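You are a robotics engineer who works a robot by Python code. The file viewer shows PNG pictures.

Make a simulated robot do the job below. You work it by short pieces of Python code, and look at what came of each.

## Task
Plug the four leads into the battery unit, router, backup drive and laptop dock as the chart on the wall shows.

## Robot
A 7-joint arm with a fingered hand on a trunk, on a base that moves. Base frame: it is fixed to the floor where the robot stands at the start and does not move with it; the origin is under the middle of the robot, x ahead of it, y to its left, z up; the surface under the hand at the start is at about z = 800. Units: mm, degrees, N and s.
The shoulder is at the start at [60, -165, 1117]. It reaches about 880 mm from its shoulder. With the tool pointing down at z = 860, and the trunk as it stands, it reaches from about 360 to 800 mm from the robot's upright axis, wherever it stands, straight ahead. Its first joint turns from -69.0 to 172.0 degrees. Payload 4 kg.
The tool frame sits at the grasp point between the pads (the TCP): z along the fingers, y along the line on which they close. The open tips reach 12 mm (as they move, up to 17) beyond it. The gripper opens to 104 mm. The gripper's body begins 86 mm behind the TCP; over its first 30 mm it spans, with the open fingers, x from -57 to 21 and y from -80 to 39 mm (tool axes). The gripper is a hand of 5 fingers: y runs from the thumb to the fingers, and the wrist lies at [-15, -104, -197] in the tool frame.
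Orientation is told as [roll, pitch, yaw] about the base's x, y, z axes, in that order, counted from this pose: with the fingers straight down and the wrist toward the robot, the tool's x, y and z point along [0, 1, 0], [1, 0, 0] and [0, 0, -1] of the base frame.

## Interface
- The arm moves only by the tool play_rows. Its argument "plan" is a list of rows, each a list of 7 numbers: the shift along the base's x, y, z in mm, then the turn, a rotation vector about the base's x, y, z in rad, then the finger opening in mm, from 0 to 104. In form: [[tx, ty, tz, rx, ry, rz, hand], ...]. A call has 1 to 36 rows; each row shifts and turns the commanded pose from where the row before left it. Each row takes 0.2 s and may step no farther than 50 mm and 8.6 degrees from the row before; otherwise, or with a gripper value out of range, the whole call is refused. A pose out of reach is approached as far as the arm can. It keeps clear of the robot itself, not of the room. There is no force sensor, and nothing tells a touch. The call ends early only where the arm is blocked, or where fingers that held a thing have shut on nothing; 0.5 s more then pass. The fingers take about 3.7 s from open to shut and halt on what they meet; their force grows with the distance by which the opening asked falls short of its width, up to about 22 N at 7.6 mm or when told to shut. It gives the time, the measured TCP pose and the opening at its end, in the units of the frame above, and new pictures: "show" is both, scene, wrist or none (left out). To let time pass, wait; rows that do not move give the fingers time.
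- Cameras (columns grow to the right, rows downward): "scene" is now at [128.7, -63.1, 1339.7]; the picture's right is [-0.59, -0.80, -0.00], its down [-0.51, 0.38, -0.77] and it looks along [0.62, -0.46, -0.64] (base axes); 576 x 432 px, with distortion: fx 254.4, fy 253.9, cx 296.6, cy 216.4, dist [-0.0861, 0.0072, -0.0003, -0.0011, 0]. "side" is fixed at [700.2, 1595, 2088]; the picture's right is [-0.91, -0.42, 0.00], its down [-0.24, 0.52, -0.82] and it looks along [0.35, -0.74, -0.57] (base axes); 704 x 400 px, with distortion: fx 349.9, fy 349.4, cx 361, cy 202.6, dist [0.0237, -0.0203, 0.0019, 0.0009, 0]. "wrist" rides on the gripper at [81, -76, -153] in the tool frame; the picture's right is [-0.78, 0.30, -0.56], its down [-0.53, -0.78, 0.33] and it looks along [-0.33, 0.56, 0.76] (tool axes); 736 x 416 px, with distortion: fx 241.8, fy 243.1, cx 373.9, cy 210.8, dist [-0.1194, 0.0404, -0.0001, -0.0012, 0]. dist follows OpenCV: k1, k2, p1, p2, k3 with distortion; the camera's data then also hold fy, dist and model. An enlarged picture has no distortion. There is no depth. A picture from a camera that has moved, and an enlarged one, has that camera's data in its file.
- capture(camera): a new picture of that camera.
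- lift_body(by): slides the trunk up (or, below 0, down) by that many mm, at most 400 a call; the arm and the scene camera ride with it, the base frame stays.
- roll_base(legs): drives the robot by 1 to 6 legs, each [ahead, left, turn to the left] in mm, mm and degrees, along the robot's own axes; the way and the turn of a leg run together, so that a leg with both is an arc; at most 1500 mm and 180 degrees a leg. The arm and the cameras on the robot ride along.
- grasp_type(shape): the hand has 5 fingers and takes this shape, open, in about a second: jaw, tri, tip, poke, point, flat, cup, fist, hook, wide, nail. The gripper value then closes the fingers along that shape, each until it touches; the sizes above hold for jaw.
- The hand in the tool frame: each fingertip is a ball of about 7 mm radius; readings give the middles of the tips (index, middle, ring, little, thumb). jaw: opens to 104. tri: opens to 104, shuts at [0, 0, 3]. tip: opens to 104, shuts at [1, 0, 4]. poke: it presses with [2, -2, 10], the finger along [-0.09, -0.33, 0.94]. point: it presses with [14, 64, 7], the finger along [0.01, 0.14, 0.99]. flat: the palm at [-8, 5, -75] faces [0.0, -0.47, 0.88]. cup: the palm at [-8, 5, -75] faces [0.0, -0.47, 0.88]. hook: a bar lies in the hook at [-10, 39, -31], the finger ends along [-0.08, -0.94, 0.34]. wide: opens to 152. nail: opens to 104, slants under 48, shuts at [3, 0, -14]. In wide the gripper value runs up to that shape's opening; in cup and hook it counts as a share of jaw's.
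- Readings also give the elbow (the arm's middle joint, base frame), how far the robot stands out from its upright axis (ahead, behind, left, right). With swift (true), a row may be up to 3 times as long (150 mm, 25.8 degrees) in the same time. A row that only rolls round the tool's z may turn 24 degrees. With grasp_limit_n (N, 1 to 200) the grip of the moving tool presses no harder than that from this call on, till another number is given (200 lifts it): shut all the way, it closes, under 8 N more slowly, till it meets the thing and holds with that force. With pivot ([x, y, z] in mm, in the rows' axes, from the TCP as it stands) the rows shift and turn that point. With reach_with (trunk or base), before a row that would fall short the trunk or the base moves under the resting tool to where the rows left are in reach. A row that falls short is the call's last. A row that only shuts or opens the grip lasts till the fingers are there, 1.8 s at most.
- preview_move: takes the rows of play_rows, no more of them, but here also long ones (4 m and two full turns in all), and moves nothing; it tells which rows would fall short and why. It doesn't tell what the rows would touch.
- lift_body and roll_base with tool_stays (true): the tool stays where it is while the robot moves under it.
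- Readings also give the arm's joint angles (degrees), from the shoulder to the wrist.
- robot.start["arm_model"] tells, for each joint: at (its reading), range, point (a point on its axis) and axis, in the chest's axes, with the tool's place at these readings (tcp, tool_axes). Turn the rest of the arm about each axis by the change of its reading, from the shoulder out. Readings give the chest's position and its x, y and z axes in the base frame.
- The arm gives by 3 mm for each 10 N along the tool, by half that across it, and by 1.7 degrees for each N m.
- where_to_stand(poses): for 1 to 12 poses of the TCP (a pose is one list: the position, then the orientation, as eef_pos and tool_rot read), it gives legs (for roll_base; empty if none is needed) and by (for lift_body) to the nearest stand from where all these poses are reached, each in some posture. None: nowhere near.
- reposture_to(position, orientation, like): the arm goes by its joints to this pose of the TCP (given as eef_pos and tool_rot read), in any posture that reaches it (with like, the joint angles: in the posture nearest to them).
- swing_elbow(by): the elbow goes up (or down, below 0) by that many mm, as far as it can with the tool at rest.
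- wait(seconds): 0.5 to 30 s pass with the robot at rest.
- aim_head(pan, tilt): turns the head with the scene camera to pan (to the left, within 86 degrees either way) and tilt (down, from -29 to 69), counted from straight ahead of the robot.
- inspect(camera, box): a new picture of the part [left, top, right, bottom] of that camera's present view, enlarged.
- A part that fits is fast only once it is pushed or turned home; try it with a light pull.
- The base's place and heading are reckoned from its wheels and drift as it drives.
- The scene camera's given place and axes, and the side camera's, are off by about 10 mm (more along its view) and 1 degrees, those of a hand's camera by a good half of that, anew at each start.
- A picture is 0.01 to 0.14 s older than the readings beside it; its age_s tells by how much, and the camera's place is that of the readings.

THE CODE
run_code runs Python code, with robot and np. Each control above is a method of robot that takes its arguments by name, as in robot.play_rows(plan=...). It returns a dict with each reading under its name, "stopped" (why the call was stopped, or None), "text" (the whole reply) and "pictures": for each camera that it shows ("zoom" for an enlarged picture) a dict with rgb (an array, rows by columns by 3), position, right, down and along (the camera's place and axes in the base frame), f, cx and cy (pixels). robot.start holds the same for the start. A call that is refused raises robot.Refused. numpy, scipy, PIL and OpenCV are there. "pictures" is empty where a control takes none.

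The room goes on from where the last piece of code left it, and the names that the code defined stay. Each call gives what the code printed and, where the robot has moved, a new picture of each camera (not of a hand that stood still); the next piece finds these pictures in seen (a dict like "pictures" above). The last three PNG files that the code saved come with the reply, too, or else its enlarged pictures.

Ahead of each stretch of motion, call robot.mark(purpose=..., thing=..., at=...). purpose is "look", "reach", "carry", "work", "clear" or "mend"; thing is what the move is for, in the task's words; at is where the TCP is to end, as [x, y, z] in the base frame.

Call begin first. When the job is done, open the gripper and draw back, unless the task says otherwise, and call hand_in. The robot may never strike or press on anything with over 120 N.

Request:
begin()

```text
The code runs in /workdir/runs/start0.
t: 0.0
eef_pos: [303.5, -424.9, 1080.3]
tool_rot: [0.1, 0.0, 0.0]
finger_gap: 103.7
shape: jaw
fingertips: [[6.4, 57.9, 3.0], [-10.7, 58.3, 3.2], [-27.7, 59.0, -0.2], [-43.2, 57.1, -18.3], [0.2, -59.4, 2.7]]
joint angles: [-12.0, 67.1, 69.8, 124.4, 87.5, -113.5, 13.6]
elbow: [43.3, -484.5, 1002.8]
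trunk travel left (down, up): [-612.0, 298.0]
robot x, y, heading: [-0.2, 0.7, -0.2]
stands out: [380.0, 240.0, 240.0, 552.0]
chest position: [0.6, -4.6, 1117.3]
chest axes: [[1.0, 0.0, -0.0006], [0.0, 1.0, 0.004], [0.0006, -0.004, 1.0]]
head pan, tilt: [-36.5, 39.5]
at 0 s; pictures: scene, wrist, side
```

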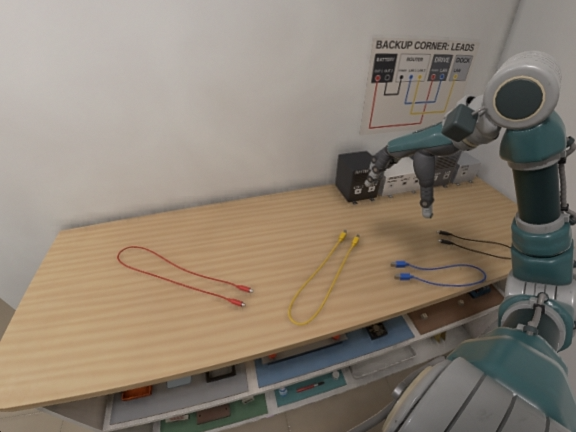

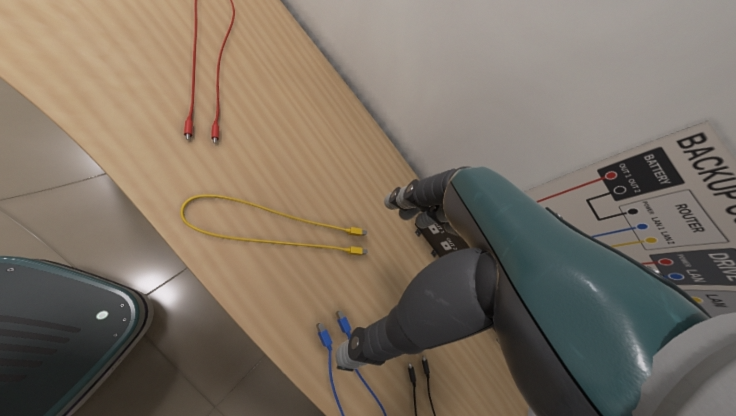

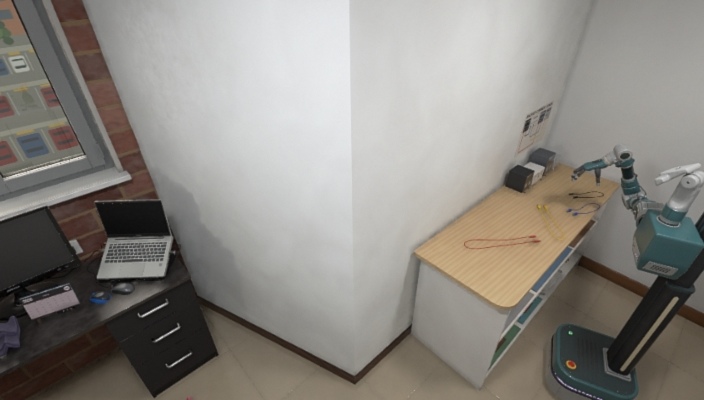

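```python
print(robot.start.keys())
print(robot.start['arm_model'])
for k,v in robot.start['pictures'].items():
    print(k,{a:b for a,b in v.items() if a!='rgb'})
r=robot.inspect(camera='scene',box=[355,25,495,140])
print(r['text'])
print({a:b for a,b in r['pictures']['zoom'].items() if a!='rgb'}, r['pictures']['zoom']['rgb'].shape)
r2=robot.inspect(camera='scene',box=[330,130,490,230])
```

```text
dict_keys(['stopped', 'text', 't', 'eef_pos', 'tool_rot', 'finger_gap', 'shape', 'fingertips', 'joint angles', 'elbow', 'trunk travel left (down, up)', 'robot x, y, heading', 'stands out', 'chest position', 'chest axes', 'head pan, tilt', 'pictures', 'arm_model'])
{'at': [-11.97, 67.06, 69.81, 124.39, 87.5, -113.49, 13.6], 'range': [[-66.0, 170.0], [-23.0, 147.0], [-147.0, 147.0], [2.0, 144.0], [-164.0, 164.0], [-115.0, 115.0], [-172.0, 172.0]], 'point': [[59.3, -90.5, 0.3], [59.3, -160.5, 0.6], [51.1, -254.6, -37.9], [42.3, -481.4, -112.3], [95.0, -478.0, -22.4], [197.7, -429.8, 163.4], [230.8, -430.1, 119.5]], 'axis': [[0.0, -1.0, 0.004], [-0.9784, 0.0008, 0.2067], [-0.0806, -0.9224, -0.3776], [-0.8526, -0.1325, 0.5055], [0.4716, 0.2217, 0.8535], [0.1877, -0.9709, 0.1484], [0.6022, -0.0056, -0.7983]], 'slides': [False, False, False, False, False, False, False], 'tcp': [302.2, -416.2, -33.9], 'tool_axes': [[0.0, 1.0, -0.007], [1.0, 0.0, 0.0005], [0.0005, -0.007, -1.0]]}
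scene {'position': array([ 128.7,  -63.1, 1339.7]), 'right': array([-0.5947, -0.8039, -0.0029]), 'down': array([-0.5121,  0.3816, -0.7695]), 'along': array([ 0.6197, -0.4561, -0.6387]), 'f': 254.4, 'cx': 296.6, 'cy': 216.4, 'fy': 253.9, 'dist': array([-0.0861,  0.0072, -0.0003, -0.0011,  0.    ]), 'model': 'radial', 'age_s': 0.04}
wrist {'position': array([ 226.5, -344.6, 1232.8]), 'right': array([ 0.2954, -0.7768,  0.5561]), 'down': array([-0.7767, -0.5342, -0.3337]), 'along': array([ 0.5563, -0.3334, -0.7612]), 'f': 241.8, 'cx': 373.9, 'cy': 210.8, 'fy': 243.1, 'dist': array([-1.194e-01,  4.040e-02, -1.000e-04, -1.200e-03,  0.000e+00]), 'model': 'radial', 'age_s': 0.025}
side {'position': array([ 700.2, 1595. , 2088. ]), 'right': array([-0.9068, -0.4217,  0.    ]), 'down': array([-0.242 ,  0.5204, -0.8189]), 'along': array([ 0.3453, -0.7426, -0.5739]), 'f': 349.9, 'cx': 361.0, 'cy': 202.6, 'fy': 349.4, 'dist': array([ 0.0237, -0.0203,  0.0019,  0.0009,  0.    ]), 'model': 'radial', 'age_s': 0.095}
3.13 times; it has an f, cx and cy of its own
{'position': array([ 128.7,  -63.1, 1339.7]), 'right': array([-0.5947, -0.8039, -0.0029]), 'down': array([-0.5121,  0.3816, -0.7695]), 'along': array([ 0.6197, -0.4561, -0.6387]), 'f': 797.0, 'cx': -156.5, 'cy': 678.1, 'age_s': 0.04} (435, 576, 3)
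at 0 s; pictures: 002_zoom.png, 003_zoom.png
```

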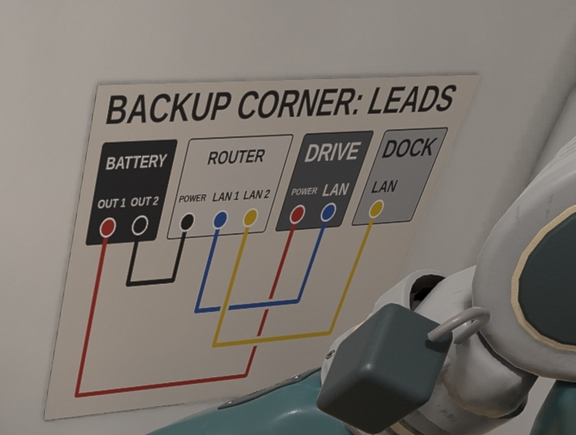

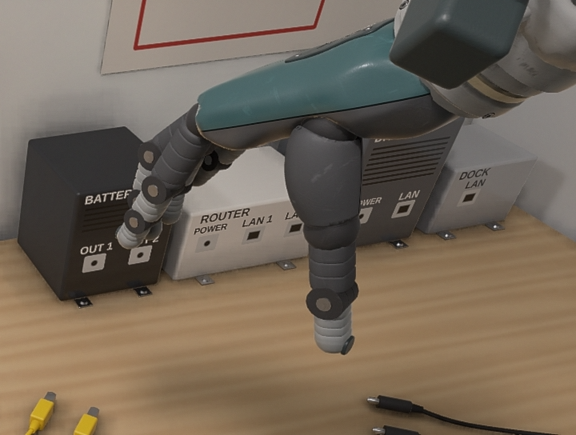

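```python
import cv2
from PIL import Image
from scipy.spatial.transform import Rotation as Rot
def ray(c,u,v):
    fy=c.get('fy',c['f'])
    if 'dist' in c and c['dist'] is not None:
        K=np.array([[c['f'],0,c['cx']],[0,fy,c['cy']],[0,0,1.]])
        p=cv2.undistortPointsIter(np.array([[[u,v]]],float),K,np.array(c['dist']),None,None,(3,100,1e-9))[0,0]
    else: p=[(u-c['cx'])/c['f'],(v-c['cy'])/fy]
    d=p[0]*np.array(c['right'])+p[1]*np.array(c['down'])+np.array(c['along'])
    return d/np.linalg.norm(d)
def onz(c,u,v,z):
    d=ray(c,u,v);p=np.array(c['position']);return p+d*(z-p[2])/d[2]
def proj(c,P):
    q=np.array(P,float)-c['position']
    x,y,z=q@c['right'],q@c['down'],q@c['along'];x/=z;y/=z
    if 'dist' in c:
        k1,k2,p1,p2,k3=c['dist'];r2=x*x+y*y;s=1+k1*r2+k2*r2*r2+k3*r2**3
        x,y=x*s+2*p1*x*y+p2*(r2+2*x*x),y*s+p1*(r2+2*y*y)+2*p2*x*y
    return np.array([c['f']*x+c['cx'],c.get('fy',c['f'])*y+c['cy']])
def tri(obs):
    A=np.zeros((3,3));b=np.zeros(3)
    for c,u,v in obs:
        d=ray(c,u,v);M=np.eye(3)-np.outer(d,d);A+=M;b+=M@c['position']
    P=np.linalg.solve(A,b)
    return P,[round(float(np.linalg.norm(np.cross(ray(c,u,v),P-c['position']))),1) for c,u,v in obs]
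def zoom(cam,box,name=None):
    z=robot.inspect(camera=cam,box=[int(x) for x in box])['pictures']['zoom']
    if name: Image.fromarray(z['rgb']).save(name+'.png')
    return z
np.set_printoptions(precision=1,suppress=True)
S0=robot.start['pictures']['scene'];W0=robot.start['pictures']['wrist'];D0=robot.start['pictures']['side']
za=zoom('scene',[325,220,375,258],'a')
zb=zoom('wrist',[320,210,400,270],'b')
zc=zoom('scene',[215,275,265,313],'c')
for z in (za,zb,zc):print(z['rgb'].shape,z['f'])
for n,p in dict(r1=(251,291),r2=(244,305),y1=(345,231),y2=(358,235),b1=(391,263),b2=(395,277),k1=(438,232),k2=(438,241),e1=(0,408),e2=(500,279),w1=(62,230),w2=(335,184),bat=(348,203),bat2=(380,198),dock=(474,180)).items(): print(n,onz(S0,*p,800))
```

```text
(435, 576, 3) 2873.4
(416, 736, 3) 1666.2
(435, 576, 3) 2777.0
r1 [ 487. -186.  800.]
r2 [ 462.4 -153.5  800. ]
y1 [ 504.9 -527.   800. ]
y2 [ 467.9 -546.3  800. ]
b1 [ 335.2 -537.2  800. ]
b2 [ 298.6 -507.1  800. ]
k1 [ 321.8 -762.   800. ]
k2 [ 300.  -724.3  800. ]
e1 [526.3 356.  800. ]
e2 [ 112.2 -730.6  800. ]
w1 [1066.7  228.7  800. ]
w2 [ 722.9 -688.9  800. ]
bat [ 603.1 -639.7  800. ]
bat2 [ 554.4 -757.4  800. ]
dock [  396.9 -1196.1   800. ]
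at 0 s; pictures: a.png, b.png, c.png
```

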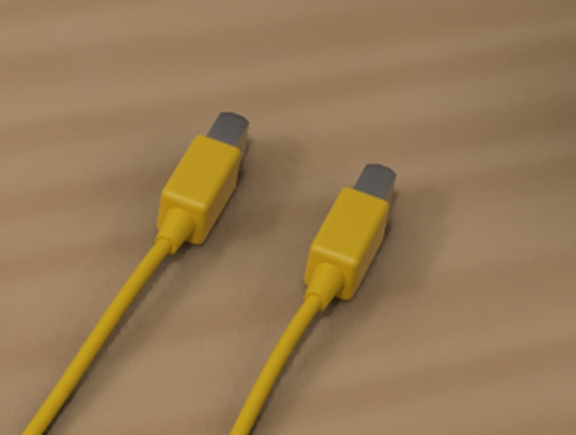

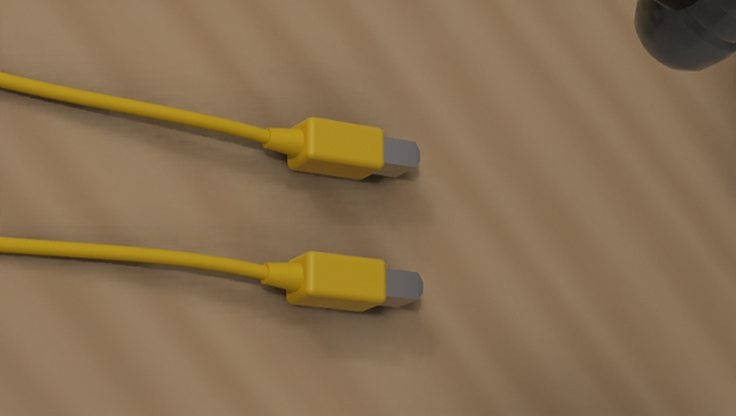

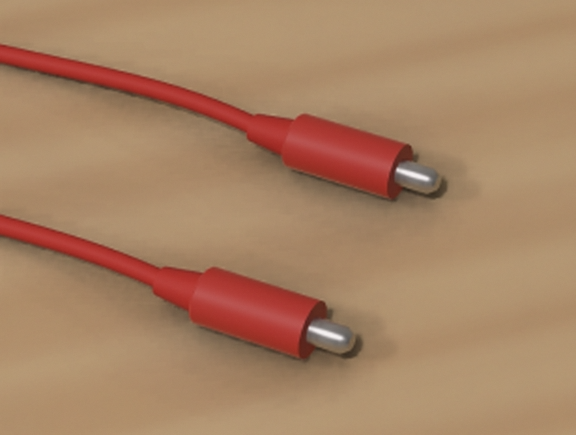

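```python
za=zoom('wrist',[295,290,455,400],'a')
zb=zoom('scene',[380,220,500,300],'b')
zc=zoom('scene',[378,160,478,210],'c')
for z in (za,zb,zc):print(z['rgb'].shape,z['f'])
```

```text
(416, 736, 3) 816.2
(435, 576, 3) 1084.5
(435, 576, 3) 1339.0
at 0 s; pictures: a.png, b.png, c.png
```

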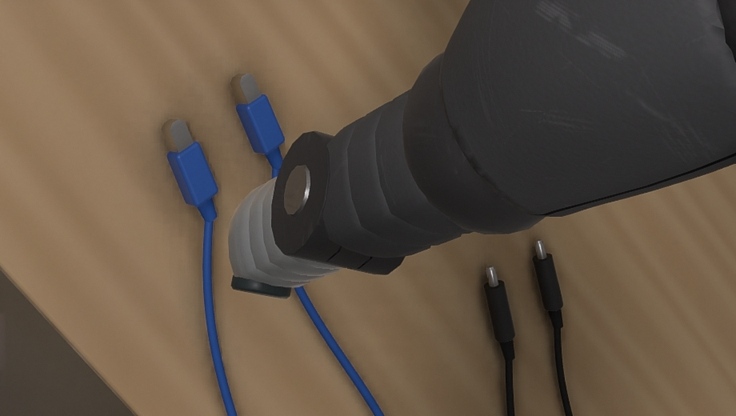

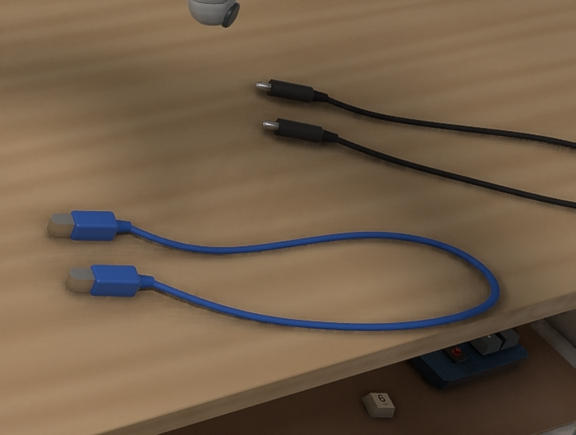

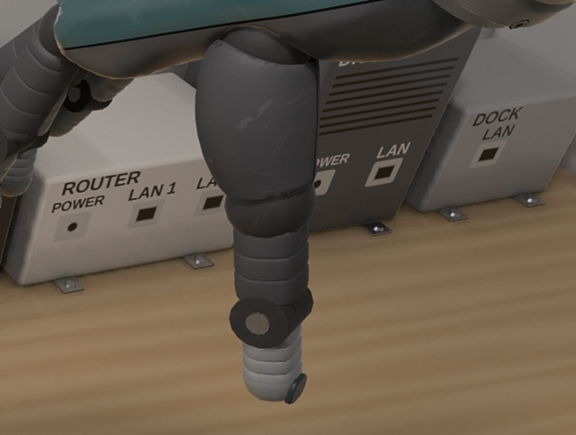

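```python
zd=zoom('side',[480,130,640,240],'a')
ze=zoom('side',[420,120,704,400],'b')
zf=zoom('wrist',[405,205,485,265],'c')
for z in (zd,ze,zf):print(z['rgb'].shape,z['f'])
```

```text
(397, 704, 3) 1263.5
(397, 704, 3) 496.5
(416, 736, 3) 1632.5
at 0 s; pictures: a.png, b.png, c.png
```

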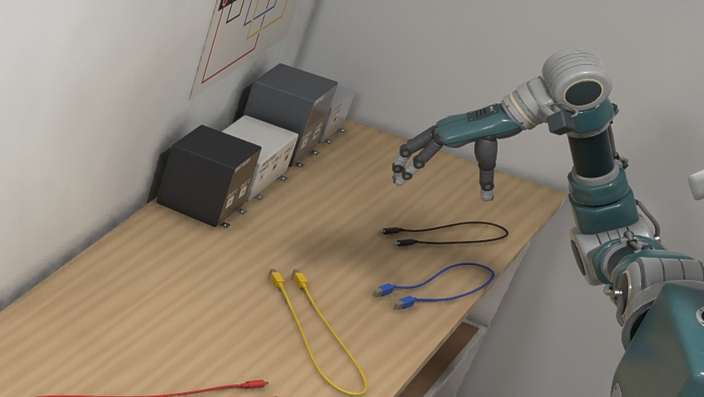

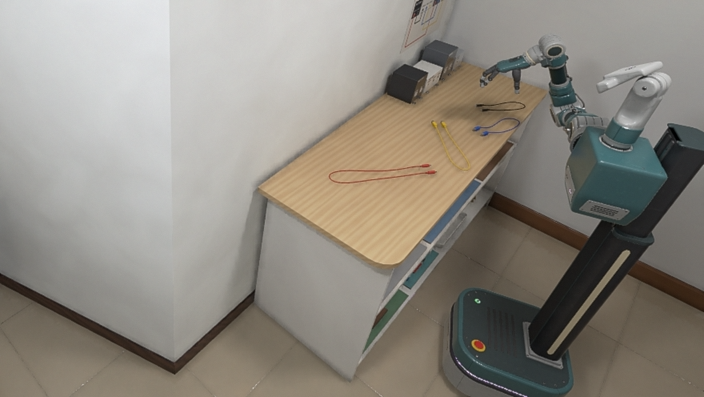

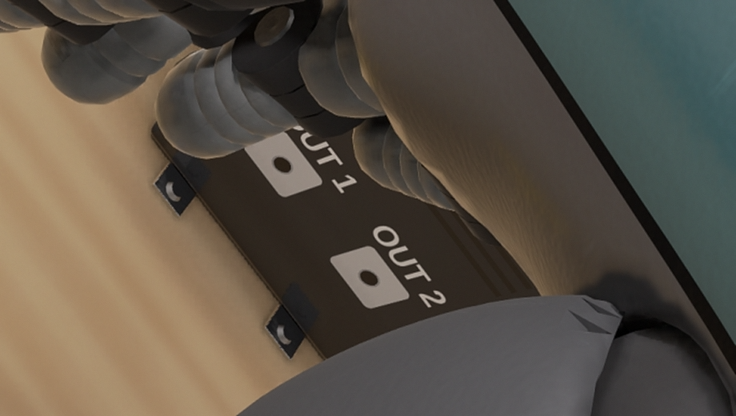

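```python
TH=np.radians(-20.7)
U=np.array([np.cos(TH),np.sin(TH),0]);V=np.array([-np.sin(TH),np.cos(TH),0]);Z=np.array([0,0,1.])
def uv(P):return np.array([P@U,P@V,P[2]])
def xyz(u,v,z):return u*U+v*V+z*Z
for n,p,z in [('wallbase',(492,206),0),('wallbase2',(700,324),0),('cab corner',(352,380),0),('cab far',(488,205),0),('cab back',(256,300),0),('top corner',(390,266),800),('top back',(258,187),800),('top far',(549,91),800),('base fl',(447,335),230),('base fr',(465,291),230),('base f',(453,310),230),('base r',(510,296),230),('base b',(572,375),230)]:
    print(n,uv(onz(ze,*p,z)))
print('base in wrist',[uv(onz(W0,*p,230)) for p in [(150,310),(140,285),(100,370),(50,262)]])
# triangulate plugs
zy_s=zoom('scene',[325,220,375,258]);zy_w=zoom('wrist',[320,210,400,270])
for n,a,b in [('y1 FL',(198,136),(383,128)),('y1 FR',(239,148),(383,168)),('y1 BL',(164,192),(310,119)),('y1 BR',(205,204),(310,161)),('y2 FL',(346,187),(385,260)),('y2 FR',(388,202),(385,302)),('y2 BL',(312,246),(311,253)),('y2 BR',(356,260),(311,296))]:
    P,e=tri([(zy_s,*a),(zy_w,*b)]);print(n,P,e,onz(zy_w,*b,814),onz(zy_s,*a,814))
zr_s=zoom('scene',[215,275,265,313]);zr_w=zoom('wrist',[165,100,245,150],'a')
zb_w=zoom('wrist',[300,305,370,355],'b')
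zs=zoom('scene',[383,168,418,195],'c')
```

```text
wallbase [  317.  -1005.1     0. ]
wallbase2 [-622.9 -887.1    0. ]
cab corner [363.3 487.5   0. ]
cab far [ 336.3 -997.     0. ]
cab back [884.9 474.3   0. ]
top corner [361.6 558.7 800. ]
top back [882.9 571.4 800. ]
top far [ 316.2 -985.   800. ]
base fl [160.1 191.6 230. ]
base fr [189.7 -72.  230. ]
base f [188.7  59.8 230. ]
base r [  44.3 -184.8  230. ]
base b [-233.6   19.   230. ]
base in wrist [array([ 226.9, -128.1,  230. ]), array([250.4, -48.1, 230. ]), array([  85.2, -184.4,  230. ]), array([165.5, 127.4, 230. ])]
y1 FL [ 505.3 -528.7  784.6] [10.3, 10.3] [ 476.1 -516.9  814. ] [ 496.9 -505.5  814. ]
y1 FR [ 491.8 -532.2  787.6] [11.4, 11.4] [ 464.1 -521.8  814. ] [ 487. -511.  814.]
y1 BL [ 490.9 -501.7  789.5] [10.8, 10.8] [ 464.9 -493.8  814. ] [ 486.8 -483.4  814. ]
y1 BR [ 478.  -505.9  791.9] [12.1, 12.1] [ 452.8 -499.   814. ] [ 477.2 -488.8  814. ]
y2 FL [ 461.2 -541.9  791.7] [11.3, 11.3] [ 437.9 -533.2  814. ] [ 459.8 -522.8  814. ]
y2 FR [ 448.5 -545.5  793.8] [12.1, 12.1] [ 426.1 -538.   814. ] [ 449.4 -527.4  814. ]
y2 BL [ 449.2 -516.4  794.2] [11.6, 11.6] [ 427.4 -510.3  814. ] [ 450.  -499.9  814. ]
y2 BR [ 436.2 -519.9  797.3] [12.4, 12.4] [ 415.7 -515.3  814. ] [ 439.8 -505.3  814. ]
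at 0 s; pictures: a.png, b.png, c.png
```

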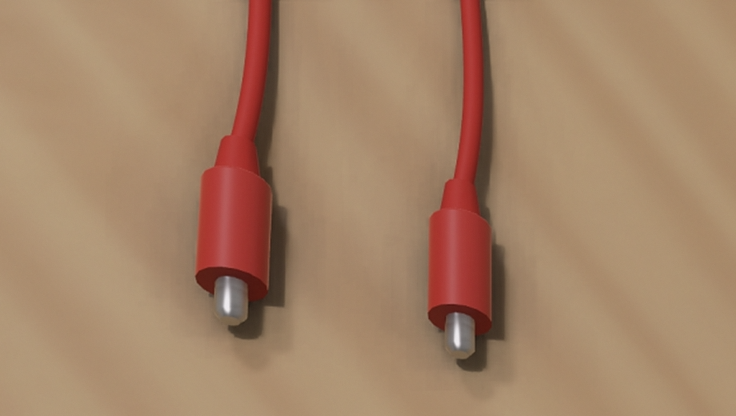

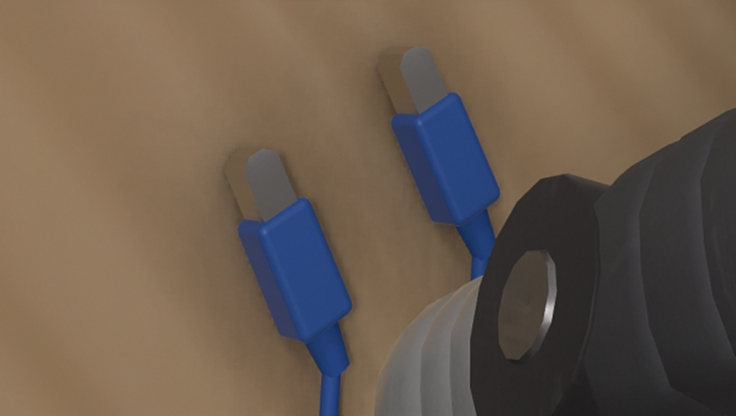

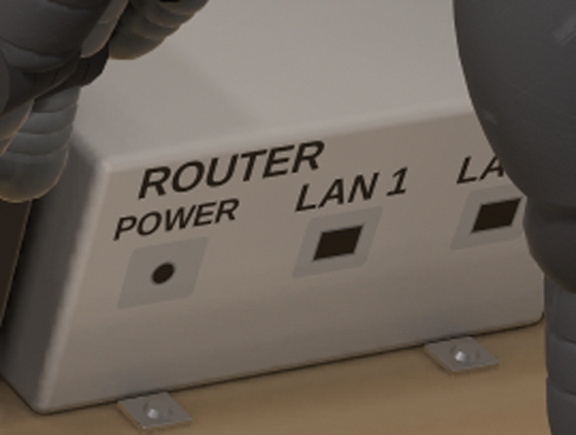

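```python
def onplane(c,u,v,P0,n):
    d=ray(c,u,v);p=np.array(c['position']);return p+d*((P0-p)@n)/(d@n)
P0=onz(zs,300,370,800);print(uv(P0))
for p in [(322,232),(364,225),(354,256),(312,262),(163,273),(135,248),(209,236),(193,297),(118,308),(481,203),(521,197),(510,228),(470,234)]:
    print(p,uv(onplane(zs,*p,P0,U)))
A=onz(zy_s,162,192,816);B=onz(zy_s,207,205,816);n=np.cross(B-A,Z);n/=np.linalg.norm(n)
print(np.linalg.norm(B-A),[onplane(zy_s,*p,A,n) for p in [(158,232),(202,244)]])
z1=zoom('scene',[385,255,415,285],'a')
z2=zoom('wrist',[340,220,376,260],'b')
z3=zoom('side',[562,204,582,218],'c')
```

```text
[ 790.7 -609.6  800. ]
(322, 232) [ 790.7 -601.8  849.6]
(364, 225) [ 790.7 -615.8  849.6]
(354, 256) [ 790.7 -615.8  839. ]
(312, 262) [ 790.7 -601.6  839.4]
(163, 273) [ 790.7 -551.2  844.6]
(135, 248) [ 790.7 -539.4  855.1]
(209, 236) [ 790.7 -563.3  854.9]
(193, 297) [ 790.7 -563.9  834.2]
(118, 308) [ 790.7 -539.2  834.9]
(481, 203) [ 790.7 -654.8  850.3]
(521, 197) [ 790.7 -668.4  850.1]
(510, 228) [ 790.7 -668.5  839.5]
(470, 234) [ 790.7 -654.7  839.8]
12.017150693524913 [array([ 485.4, -481.6,  801.5]), array([ 475.1, -487.5,  801.9])]
at 0 s; pictures: a.png, b.png, c.png
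```

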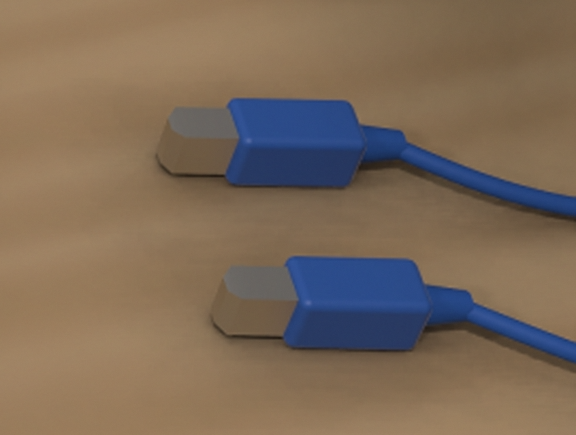

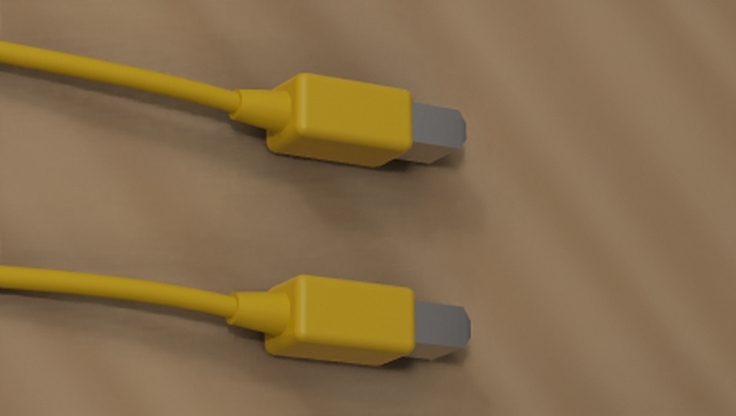

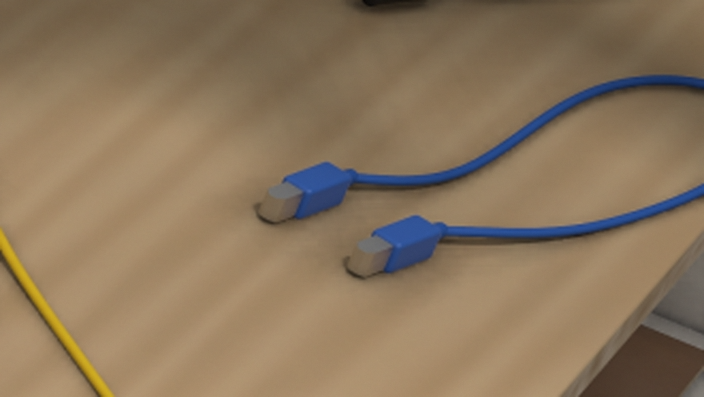

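```python
def wh(c,far,near,bot,z):
    F=[onz(c,*p,z) for p in far];N=[onz(c,*p,z) for p in near]
    a=N[1]-N[0];a/=np.linalg.norm(a);n=np.cross(a,Z)
    return 'dir %.1f len %.1f'%(np.degrees(np.arctan2(a[1],a[0])),np.linalg.norm(N[1]-N[0])),'W',[round(abs((f-N[0])@n),1) for f in F],'H',[round(z-onplane(c,*p,N[0],n)[2],1) for p in bot]
print(wh(z1,[(234,266),(286,267)],[(298,301),(234,300)],[(222,336),(284,337)],812))
print(wh(z1,[(292,257),(412,259)],[(428,303),(302,301)],[(288,347),(412,350)],815))
print(wh(z2,[(416,301),(462,306)],[(416,344),(462,349)],[(410,357),(432,360)],812))
print(wh(z2,[(305,275),(410,287)],[(298,341),(413,353)],[(272,354),(380,366)],815))
print(wh(zb_w,[(279,157),(298,197)],[(263,218),(245,172)],[(226,176),(243,219)],812))
```

```text
('dir 52.3 len 12.8', 'W', [np.float64(8.4), np.float64(8.4)], 'H', [np.float64(11.9), np.float64(11.9)])
('dir 52.3 len 25.0', 'W', [np.float64(10.8), np.float64(10.8)], 'H', [np.float64(15.2), np.float64(15.5)])
('dir -66.8 len 10.8', 'W', [np.float64(8.7), np.float64(8.8)], 'H', [np.float64(10.8), np.float64(11.3)])
('dir -66.7 len 25.7', 'W', [np.float64(13.0), np.float64(13.1)], 'H', [np.float64(12.2), np.float64(13.1)])
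('dir 49.7 len 10.5', 'W', [np.float64(8.1), np.float64(8.7)], 'H', [np.float64(12.8), np.float64(12.6)])
at 0 s; pictures: none, as the robot has not moved
```

```python
import time
t0=time.time()
z1=zoom('side',[540,230,704,340],'a')
z2=zoom('side',[440,290,660,400],'b')
z3=zoom('side',[500,138,630,200],'c')
print(time.time()-t0)
```

```text
5.999472379684448
at 0 s; pictures: a.png, b.png, c.png
```

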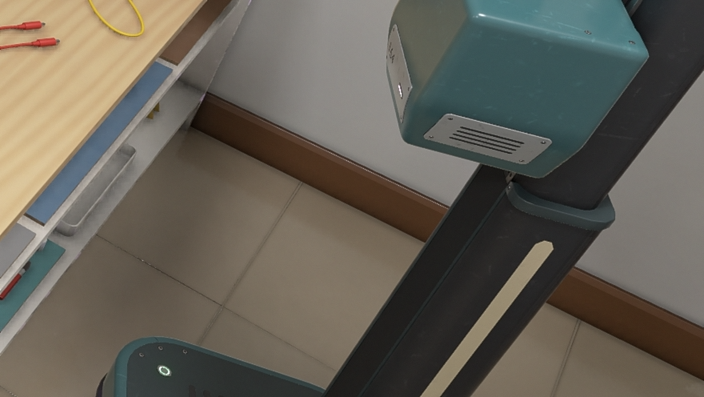

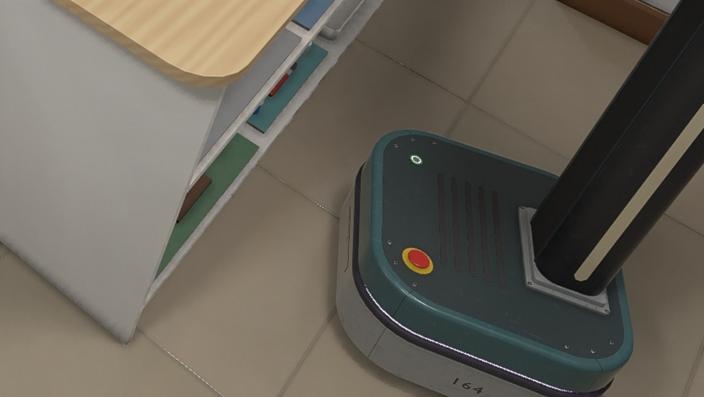

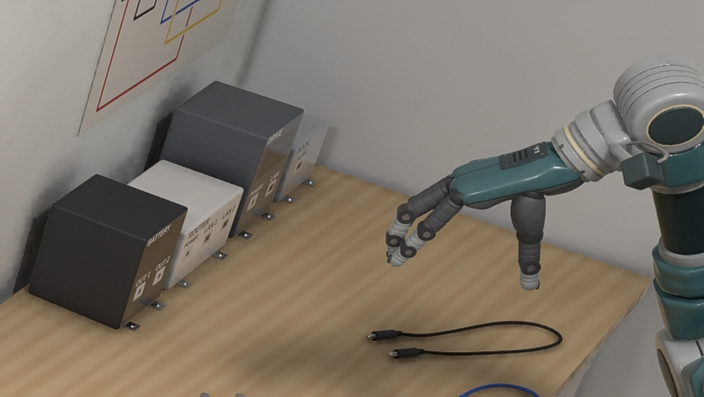

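```python
print('skirting',[uv(onz(z1,*p,0)) for p in [(190,127),(424,241),(548,303),(703,380)]])
print('cab foot',[uv(onz(z1,*p,0)) for p in [(188,128),(2,352)]],[uv(onz(z2,*p,0)) for p in [(128,345),(383,2)]])
print('base foot',[onz(z2,*p,20) for p in [(337,310),(370,358),(440,392)]])
print('table end',[uv(onz(z3,*p,800)) for p in [(318,163),(649,276),(565,396),(2,303)]])
print('dev',[uv(onz(z3,*p,800)) for p in [(30,293),(119,328),(163,288),(228,238),(275,200),(313,170)]])
Pf=onz(z3,119,328,800)
print('tops',[uv(onplane(z3,*p,Pf,U)) for p in [(146,236),(243,188),(265,143),(329,120)]])
AM=robot.start['arm_model']
Q0=np.array(AM['at']);PT=np.array(AM['point']);AX=np.array(AM['axis']);AX/=np.linalg.norm(AX,axis=1)[:,None];RG=np.array(AM['range'])
R00=np.array([[0,1,0],[1,0,0],[0,0,-1.]]).T
def Rtool(rpy):return Rot.from_euler('xyz',rpy,degrees=True).as_matrix()@R00
def rpy_of(R):return Rot.from_matrix(R@R00.T).as_euler('xyz',degrees=True)
def fk(q):
    R=np.eye(3);t=np.zeros(3);pts=[]
    for i in range(7):
        pts.append(R@PT[i]+t)
        Ri=Rot.from_rotvec(AX[i]*np.radians(q[i]-Q0[i])).as_matrix()
        t=t+R@(PT[i]-Ri@PT[i]);R=R@Ri
    return R@np.array(AM['tcp'])+t,R@np.array(AM['tool_axes']).T,np.array(pts)
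def Rplug(dir_deg,tilt=0,roll=0):
    # plug axis heading (table frame), hand leaning back by tilt, rolled about plug axis
    a=np.cos(np.radians(dir_deg))*U+np.sin(np.radians(dir_deg))*V
    R=np.array([a,np.cross(-Z,a),-Z]).T
    R=R@Rot.from_euler('y',tilt,degrees=True).as_matrix()
    return Rot.from_rotvec(a*np.radians(roll)).as_matrix()@R
print(Rplug(0,20).T.round(2).tolist(), rpy_of(Rplug(0,20)))
poses=[list(xyz(775,v,845))+list(rpy_of(Rplug(0,20))) for v in (-415,-910)]+[list(xyz(565,-610,808))+list(rpy_of(Rplug(72,20))),list(xyz(455,-385,808))+list(rpy_of(Rplug(72,20))),list(xyz(645,-300,808))+list(rpy_of(Rplug(-46,20)))]
print(robot.where_to_stand(poses=[[float(x) for x in p] for p in poses])['text'])
```

```text
skirting [array([ 336.6, -992.8,    0. ]), array([-123.8, -991.5,    0. ]), array([-335.5, -986.3,    0. ]), array([-572.9, -981.9,    0. ])]
cab foot [array([ 338.6, -986.1,    0. ]), array([ 369.9, -104.4,    0. ])] [array([362. , 500.4,   0. ]), array([ 359.3, -683.6,    0. ])]
base foot [array([175.4, 122. ,  20. ]), array([118.6, 192.2,  20. ]), array([  6.4, 204.6,  20. ])]
table end [array([ 735.1, -996.8,  800. ]), array([ 323.3, -990.1,  800. ]), array([ 313.8, -623.5,  800. ]), array([ 867.2, -343.1,  800. ])]
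dev [array([ 854. , -389.8,  800. ]), array([ 739.9, -392.5,  800. ]), array([ 742.6, -520.5,  800. ]), array([ 737., -702.,  800.]), array([ 734.8, -848. ,  800. ]), array([ 732., -971.,  800.])]
tops [array([ 739.9, -385.7,  932.9]), array([ 739.9, -703.5,  873. ]), array([ 739.9, -732. ,  927.6]), array([ 739.9, -993.3,  866.5])]
[[0.88, -0.33, 0.34], [-0.35, -0.94, 0.0], [0.32, -0.12, -0.94]] [  20.     0.  -110.7]
legs: [[-75.0, -450.0, 0.0], [0.0, 0.0, 30.0]]
by: 100.0
at 0 s; pictures: scene, wrist, side
```

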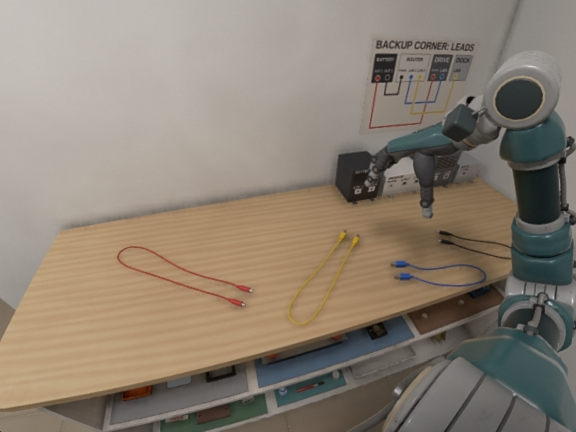

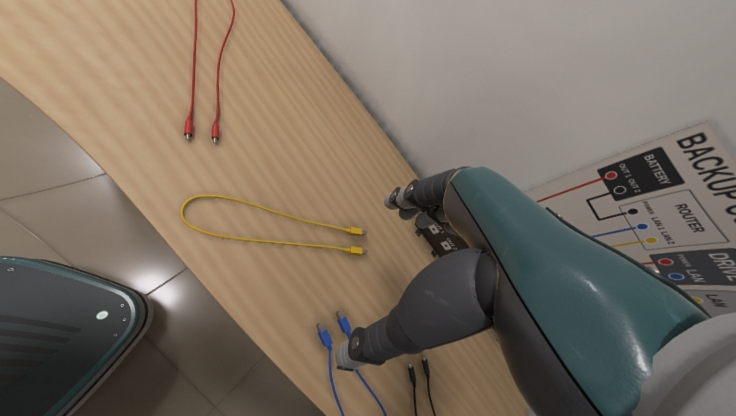

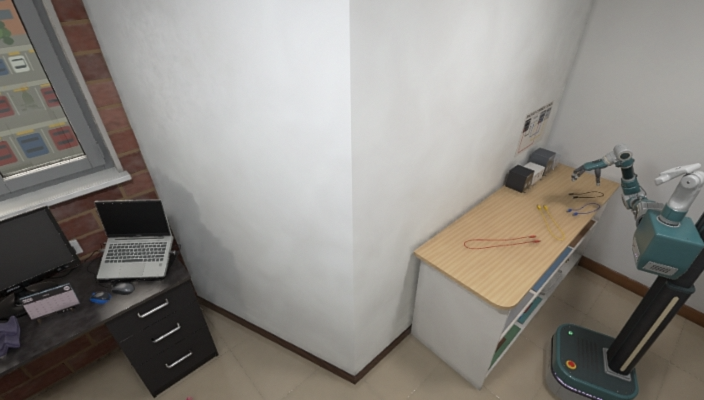

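```python
print('edge wrist',[uv(onz(W0,*p,800)) for p in [(0,77),(130,198),(325,415)]], 'wall',[uv(onz(W0,*p,800)) for p in [(281,0),(412,167)]], 'bat',[uv(onz(zf,*p,800)) for p in [(152,136),(322,357)]])
from scipy.optimize import least_squares
def rodm(a,t):
    K=np.array([[0,-a[2],a[1]],[a[2],0,-a[0]],[-a[1],a[0],0]]);return np.eye(3)+np.sin(t)*K+(1-np.cos(t))*K@K
TCP0=np.array(AM['tcp']);TA0=np.array(AM['tool_axes']).T
def fk(q):
    R=np.eye(3);t=np.zeros(3);pts=[];axs=[]
    for i in range(7):
        pts.append(R@PT[i]+t);axs.append(R@AX[i])
        Ri=rodm(AX[i],np.radians(q[i]-Q0[i]))
        t=t+R@(PT[i]-Ri@PT[i]);R=R@Ri
    return R@TCP0+t,R@TA0,np.array(pts),np.array(axs)
def ik(P,R,q0,stand,it=60,mid=0.02):
    # stand: chest position, chest rotation
    C,RC=stand;P=RC.T@(P-C);R=RC.T@R;q=np.array(q0,float)
    for k in range(it):
        p,r,pts,axs=fk(q)
        e=np.r_[(P-p)/300,Rot.from_matrix(R@r.T).as_rotvec()]
        J=np.r_[np.cross(axs,p-pts).T/300,axs.T]
        x=(q-RG.mean(1))/(np.diff(RG)[:,0]/2)
        Jp=J.T@np.linalg.inv(J@J.T+1e-3*np.eye(6))
        dq=Jp@e+(np.eye(7)-Jp@J)@(-mid*x**5)
        dq*=min(1,0.2/max(1e-9,abs(dq).max()))
        q=np.clip(q+np.degrees(dq),RG[:,0],RG[:,1])
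    p,r,pts,axs=fk(q)
    return q,np.linalg.norm(P-p),np.degrees(Rot.from_matrix(R@r.T).magnitude()),uv(C+RC@pts[3]),uv(C+RC@pts[5])
def mkstand(u,v,hd,z=1117):return xyz(u,v,z),Rot.from_euler('z',hd+np.degrees(TH),degrees=True).as_matrix()
tg={'k1':(555,-610,808,72,20,0),'out2':(755,-470,845,0,20,0),'rp':(755,-551,845,0,20,0),'b':(490,-400,808,72,20,0),'lan1':(755,-609,845,0,20,0),'y':(640,-300,808,-46,20,0),'dl':(755,-810,845,0,20,0),'dock':(755,-915,845,0,20,0),'out1':(755,-420,845,0,20,0),'lan1roll':(755,-609,845,0,35,85)}
for st in [(70,-400,0,1117),(70,-400,0,1200),(40,-400,20.7,1200)]:
    print(st);q=Q0
    for n,t in tg.items():
        o=ik(xyz(*t[:3]),Rplug(*t[3:]),q,mkstand(*st),it=120);q=o[0];print(n,o[0],'%.1f %.1f'%o[1:3],o[3],o[4])
```

```text
edge wrist [array([356. , 144.7, 800. ]), array([354.2, -46.4, 800. ]), array([ 345.2, -491.5,  800. ])] wall [array([918.1, 315.1, 800. ]), array([ 915.6, -294.3,  800. ])] bat [array([ 774.9, -410.1,  800. ]), array([ 773.4, -522.2,  800. ])]
(70, -400, 0, 1117)
k1 [  6.8  53.8 -15.3 124.9  35.  -69.2  63.6] 0.0 0.0 [ 172.9 -832.6  917.4] [ 430.5 -655.3  988.2]
out2 [  53.    -5.4  -30.3   62.4  -21.8 -110.2  112.1] 0.0 0.0 [ 409.3 -519.3  928.2] [ 673.5 -365.6 1025.2]
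rp [  48.3   -0.1  -21.2   70.   -26.2 -107.3  102.3] 0.0 0.0 [ 395.8 -553.5  905.7] [ 673.5 -446.6 1025.2]
b [ 11.1  17.2 -38.  134.5  -2.8 -97.8  66.7] 0.0 0.0 [ 208.1 -650.5  798.7] [ 365.5 -445.3  988.2]
lan1 [  45.7    0.9  -11.4   72.9  -31.4 -102.9   93.8] 0.0 0.0 [ 386.5 -562.5  894.4] [ 673.5 -504.6 1025.2]
y [  70.8  -23.   -31.6   11.2   -2.3 -115.   172. ] 112.5 4.4 [ 426.6 -418.3 1031.5] [ 706.6 -273.9  971.9]
dl [ 53.   36.5 -34.8  67.6  10.5 -91.9 102.9] 0.0 0.0 [ 362.7 -754.4  962.9] [ 673.5 -705.6 1025.2]
dock [ 56.   41.1 -32.2  54.1  13.5 -79.6  93.7] 0.0 0.0 [ 357.1 -776.4  985.4] [ 673.5 -810.6 1025.2]
out1 [  60.6   -5.4  -46.3   55.1   -4.6 -111.6  124.7] 0.0 0.0 [ 429.9 -514.9  964. ] [ 673.5 -315.6 1025.2]
lan1roll [ 35.7  18.9   8.1  71.9  55.1 -87.  116.7] 0.0 0.0 [ 332.7 -674.5  869.4] [ 629.6 -752.3  962.3]
(70, -400, 0, 1200)
k1 [ -2.8  38.1  -8.9 116.8  25.9 -63.4  49.7] 0.0 0.0 [ 136.2 -769.2  931.5] [ 430.5 -655.3  988.2]
out2 [ 45.8 -11.  -20.4  55.  -34.3 -97.8 113. ] 0.0 0.0 [ 380.9 -489.5  982.3] [ 673.5 -365.6 1025.2]
rp [ 42.2  -3.8 -15.9  63.3 -32.8 -96.  105.5] 0.0 0.0 [ 371.2 -533.2  962.4] [ 673.5 -446.6 1025.2]
b [  0.2  16.8 -36.3 125.6  -8.9 -80.6  65.3] 0.0 0.0 [ 146.7 -648.9  872.1] [ 365.5 -445.3  988.2]
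lan1 [ 40.4  -0.6  -9.8  66.3 -33.4 -92.8  99.5] 0.0 0.0 [ 364.7 -554.7  954.6] [ 673.5 -504.6 1025.2]
y [  59.9  -23.    -6.7   15.3  -32.1 -114.   171.3] 133.0 8.1 [ 409.3 -426.  1060.9] [ 689.4 -296.8  973.2]
dl [ 41.9  20.5  -7.6  60.7 -15.1 -81.5  91.9] 0.0 0.0 [ 357.7 -678.   976.9] [ 673.5 -705.6 1025.2]
dock [ 47.8  27.   -3.7  45.6 -11.5 -69.3  85.1] 0.0 0.0 [ 367.8 -714.6 1012.5] [ 673.5 -810.6 1025.2]
out1 [ 50.2 -14.3 -26.6  46.6 -29.7 -98.6 120.1] 0.0 0.0 [ 392.4 -468.5 1004.8] [ 673.5 -315.6 1025.2]
lan1roll [ 35.4   8.5  23.5  62.   40.8 -85.8 100.3] 0.0 0.0 [ 338.6 -619.8  938.5] [ 629.6 -752.3  962.3]
(40, -400, 20.7, 1200)
k1 [-18.8  22.5  28.5 118.5  28.8 -67.4  33.1] 0.0 0.0 [ 123.7 -689.7  901.5] [ 430.5 -655.3  988.2]
out2 [ 40.6  -3.7  11.7  66.6 -50.7 -93.5 100.8] 0.0 0.0 [ 367.1 -429.7  955.8] [ 673.5 -365.6 1025.2]
rp [ 37.6   0.4  18.9  72.5 -49.  -89.7  92.3] 0.0 0.0 [ 363.8 -459.5  943. ] [ 673.5 -446.6 1025.2]
b [-14.6   5.5  -3.8 130.6  -9.4 -76.7  51.1] 0.0 0.0 [ 102.1 -583.1  868. ] [ 365.5 -445.3  988.2]
lan1 [ 36.    4.9  22.4  74.2 -45.4 -87.4  87.7] 0.0 0.0 [ 365.3 -488.6  938. ] [ 673.5 -504.6 1025.2]
y [  62.1  -19.7   33.9   20.4  -66.2 -110.9  168.7] 0.0 0.0 [ 390.6 -328.3 1063.5] [ 658.5 -168.8  988.2]
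dl [ 38.3  18.5  42.1  65.2 -39.5 -72.5  70.7] 0.0 0.0 [ 390.6 -569.2  960.6] [ 673.5 -705.6 1025.2]
dock [ 41.8  31.3  46.3  48.7 -35.4 -63.2  66.9] 0.0 0.0 [ 405.7 -636.1  999.8] [ 673.5 -810.6 1025.2]
out1 [ 44.8 -11.3  17.3  60.6 -60.3 -90.7 103.5] 0.0 0.0 [ 364.3 -385.1  976.4] [ 673.5 -315.6 1025.2]
lan1roll [ 44.   11.3  71.   65.   11.2 -98.2  81.4] 0.0 0.0 [ 401.3 -527.2  968.3] [ 629.6 -752.3  962.3]
at 0 s; pictures: none, as the robot has not moved
```

```python
robot.mark(purpose='reach',thing='black lead, first plug',at=[310,-775,810])
r=robot.roll_base(legs=[[-97,-370,0]]);print(r['text'])
r=robot.lift_body(by=80)
r=robot.grasp_type(shape='tip');print(r['text'])
LAST=r
```

```text
t: 3.2
eef_pos: [207.6, -791.1, 1080.6]
tool_rot: [0.0, 0.1, 0.0]
finger_gap: 103.7
shape: jaw
fingertips: [[6.4, 57.9, 3.0], [-10.7, 58.3, 3.2], [-27.7, 59.0, -0.2], [-43.2, 57.1, -18.3], [0.2, -59.4, 2.7]]
joint angles: [-11.9, 67.2, 69.7, 124.4, 87.6, -113.5, 13.8]
elbow: [-51.8, -848.8, 1003.7]
trunk travel left (down, up): [-612.0, 298.0]
robot x, y, heading: [-96.4, -368.7, -0.0]
stands out: [380.0, 240.0, 240.0, 552.0]
chest position: [-95.4, -370.6, 1117.2]
chest axes: [[1.0, -0.0006, -0.0007], [0.0006, 1.0, 0.0034], [0.0007, -0.0034, 1.0]]
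head pan, tilt: [-36.5, 39.5]
t: 5.6
eef_pos: [208.1, -791.0, 1159.9]
tool_rot: [0.1, 0.1, 0.0]
finger_gap: 103.4
shape: tip
fingertips: [[0.1, 57.9, 2.8], [-9.3, -3.0, -43.3], [-24.7, -7.2, -50.1], [-37.6, -8.5, -56.1], [0.2, -59.4, 2.7]]
joint angles: [-11.8, 67.0, 69.6, 124.4, 87.5, -113.5, 13.7]
elbow: [-54.2, -851.5, 1082.7]
trunk travel left (down, up): [-692.0, 218.0]
robot x, y, heading: [-96.4, -369.0, -0.0]
stands out: [371.0, 240.0, 240.0, 553.0]
chest position: [-96.9, -371.8, 1197.7]
chest axes: [[1.0, -0.0005, -0.0006], [0.0005, 1.0, 0.004], [0.0006, -0.004, 1.0]]
head pan, tilt: [-36.5, 39.5]
at 6 s; pictures: scene, wrist, side
```

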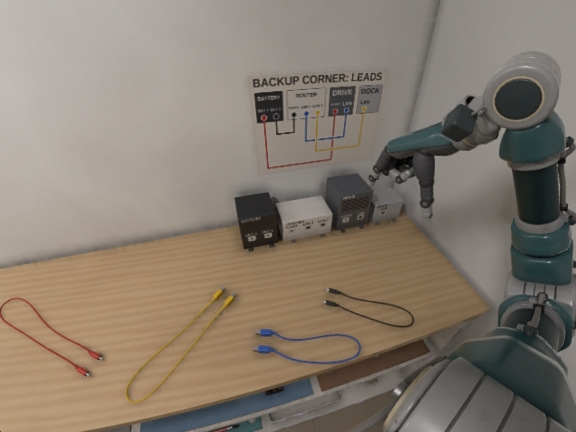

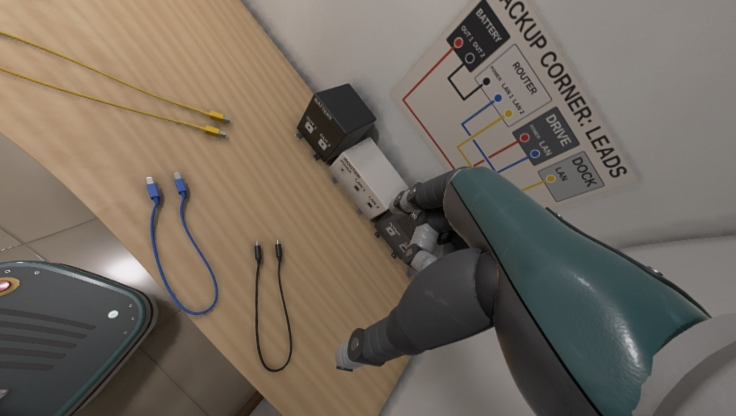

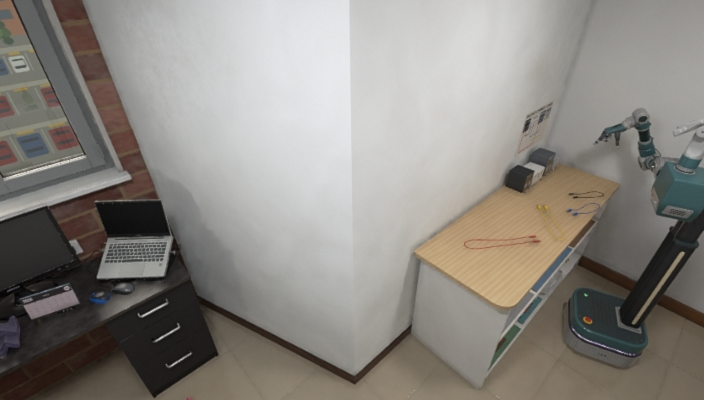

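```python
S1=seen['scene'];W1=seen['wrist'];POSE1=(np.array(LAST['eef_pos']),Rtool(LAST['tool_rot']))
s1a=zoom('scene',[236,200,336,260],'a')
s1b=zoom('scene',[322,175,412,240],'b')
w1a=zoom('wrist',[285,105,420,225],'c')
print(s1a['f'],s1b['f'],w1a['f'])
```

```text
1455.2 1584.6 814.3
at 6 s; pictures: a.png, b.png, c.png
```

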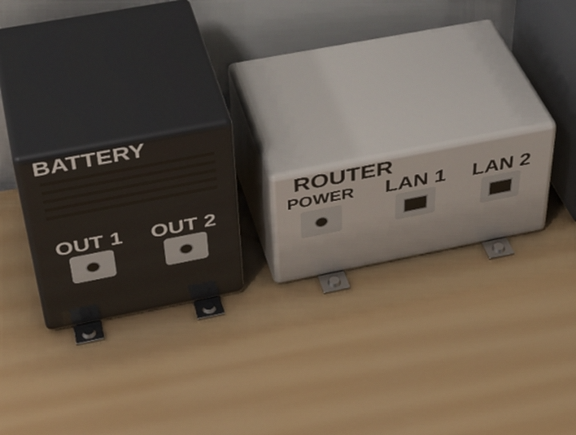

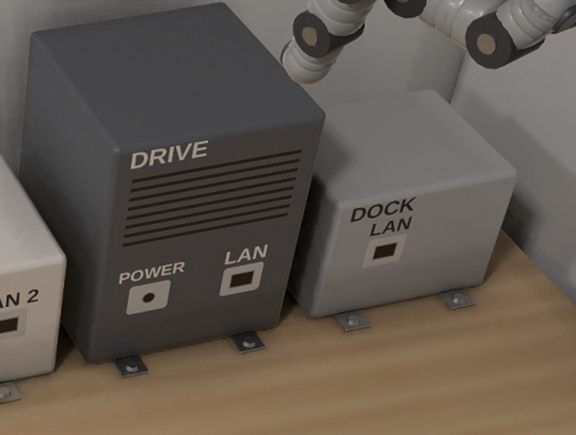

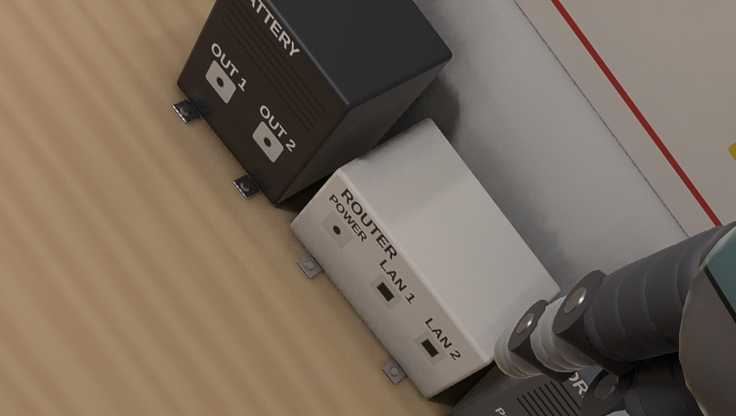

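```python
from scipy import ndimage as ndi
VIEWS={};OBS=[]
def camR(c):
    R=np.array([c['right'],c['down'],c['along']]).T;u,_,vt=np.linalg.svd(R);return u@vt
def addview(name,c,kind,stand):VIEWS[name]=dict(p=np.array(c['position'],float),R=camR(c),kind=kind,stand=stand,c=c)
def norm_xy(c,u,v):
    d=ray(c,u,v);q=np.linalg.solve(np.array([c['right'],c['down'],c['along']]).T,d);return q[:2]/q[2]
def addobs(view,pt,c,u,v,s=0.5):
    global OBS
    OBS=[o for o in OBS if not(o[0]==view and o[1]==pt)]
    OBS.append((view,pt,norm_xy(c,u,v),s/c['f']))
MONT=[]
def blob(c,u,v,rad=14,label=''):
    im=c['rgb'].astype(np.float32);k=4
    pa=cv2.getRectSubPix(im,(2*rad+1,2*rad+1),(float(round(u)),float(round(v))))
    big=cv2.resize(pa,None,fx=k,fy=k,interpolation=cv2.INTER_CUBIC);big=cv2.GaussianBlur(big,(0,0),2)
    cc=rad*k+k//2;col=big[cc-2:cc+2,cc-2:cc+2].mean((0,1))
    d=np.linalg.norm(big-col,axis=2)
    lab,_=ndi.label(d<30);m=lab==lab[cc,cc]
    ring=ndi.binary_dilation(m,iterations=10)&~ndi.binary_dilation(m,iterations=5)
    th=max(20,np.median(d[ring])*0.5) if ring.any() else 30
    lab,_=ndi.label(d<th);m=lab==lab[cc,cc]
    y,x=ndi.center_of_mass(m)
    ok=not(m[0].any() or m[-1].any() or m[:,0].any() or m[:,-1].any())
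    vis=np.clip(big*1.3,0,255).astype(np.uint8).copy();vis[m^ndi.binary_erosion(m)]=(0,255,0) if ok else (255,0,0)
    vis=cv2.resize(vis,(110,110));cv2.putText(vis,label,(2,12),0,0.4,(255,255,0),1);MONT.append(vis)
    return (round(u)+(x+0.5)/k-0.5-rad,round(v)+(y+0.5)/k-0.5-rad) if ok else None
def montage(name='m'):
    n=8;L=MONT+[np.zeros((110,110,3),np.uint8)]*(-len(MONT)%n)
    Image.fromarray(np.vstack([np.hstack(L[i:i+n]) for i in range(0,len(L),n)])).save(name+'.png');MONT.clear()
def addblobs(view,c,d,rad=20):
    for n,p in d.items():
        b=blob(c,*p,rad=rad,label=view+' '+n)
        if b:addobs(view,n,c,*b)
addview('S0',S0,'scene',0);addview('W0',W0,'wrist',0);addview('S1',S1,'scene',1);addview('W1',W1,'wrist',1)
addblobs('S1',s1a,dict(out1=(93,267),out2=(186,248),rpow=(321,222),lan1=(414,203),lan2=(500,186)))
addblobs('S1',s1b,dict(dpow=(148,297),dlan=(241,279),dock=(384,251)))
addblobs('W1',w1a,dict(out1=(221,82),out2=(267,142),rpow=(337,229),lan1=(386,291),lan2=(430,347)))
addblobs('W0',zf,dict(out1=(282,164),out2=(368,277)))
addblobs('S0',zc,dict(rpow=(72,226),lan1=(146,213),lan2=(212,202),dlan=(384,172),dock=(488,154)))
addblobs('S0',r2['pictures']['zoom'],dict(out1=(94,262),out2=(140,254)),rad=8)
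montage('m')
s1c=zoom('scene',[245,65,395,178],'a');w1c=zoom('wrist',[385,10,640,205],'b')
```

```text
at 6 s; pictures: m.png, a.png, b.png
```

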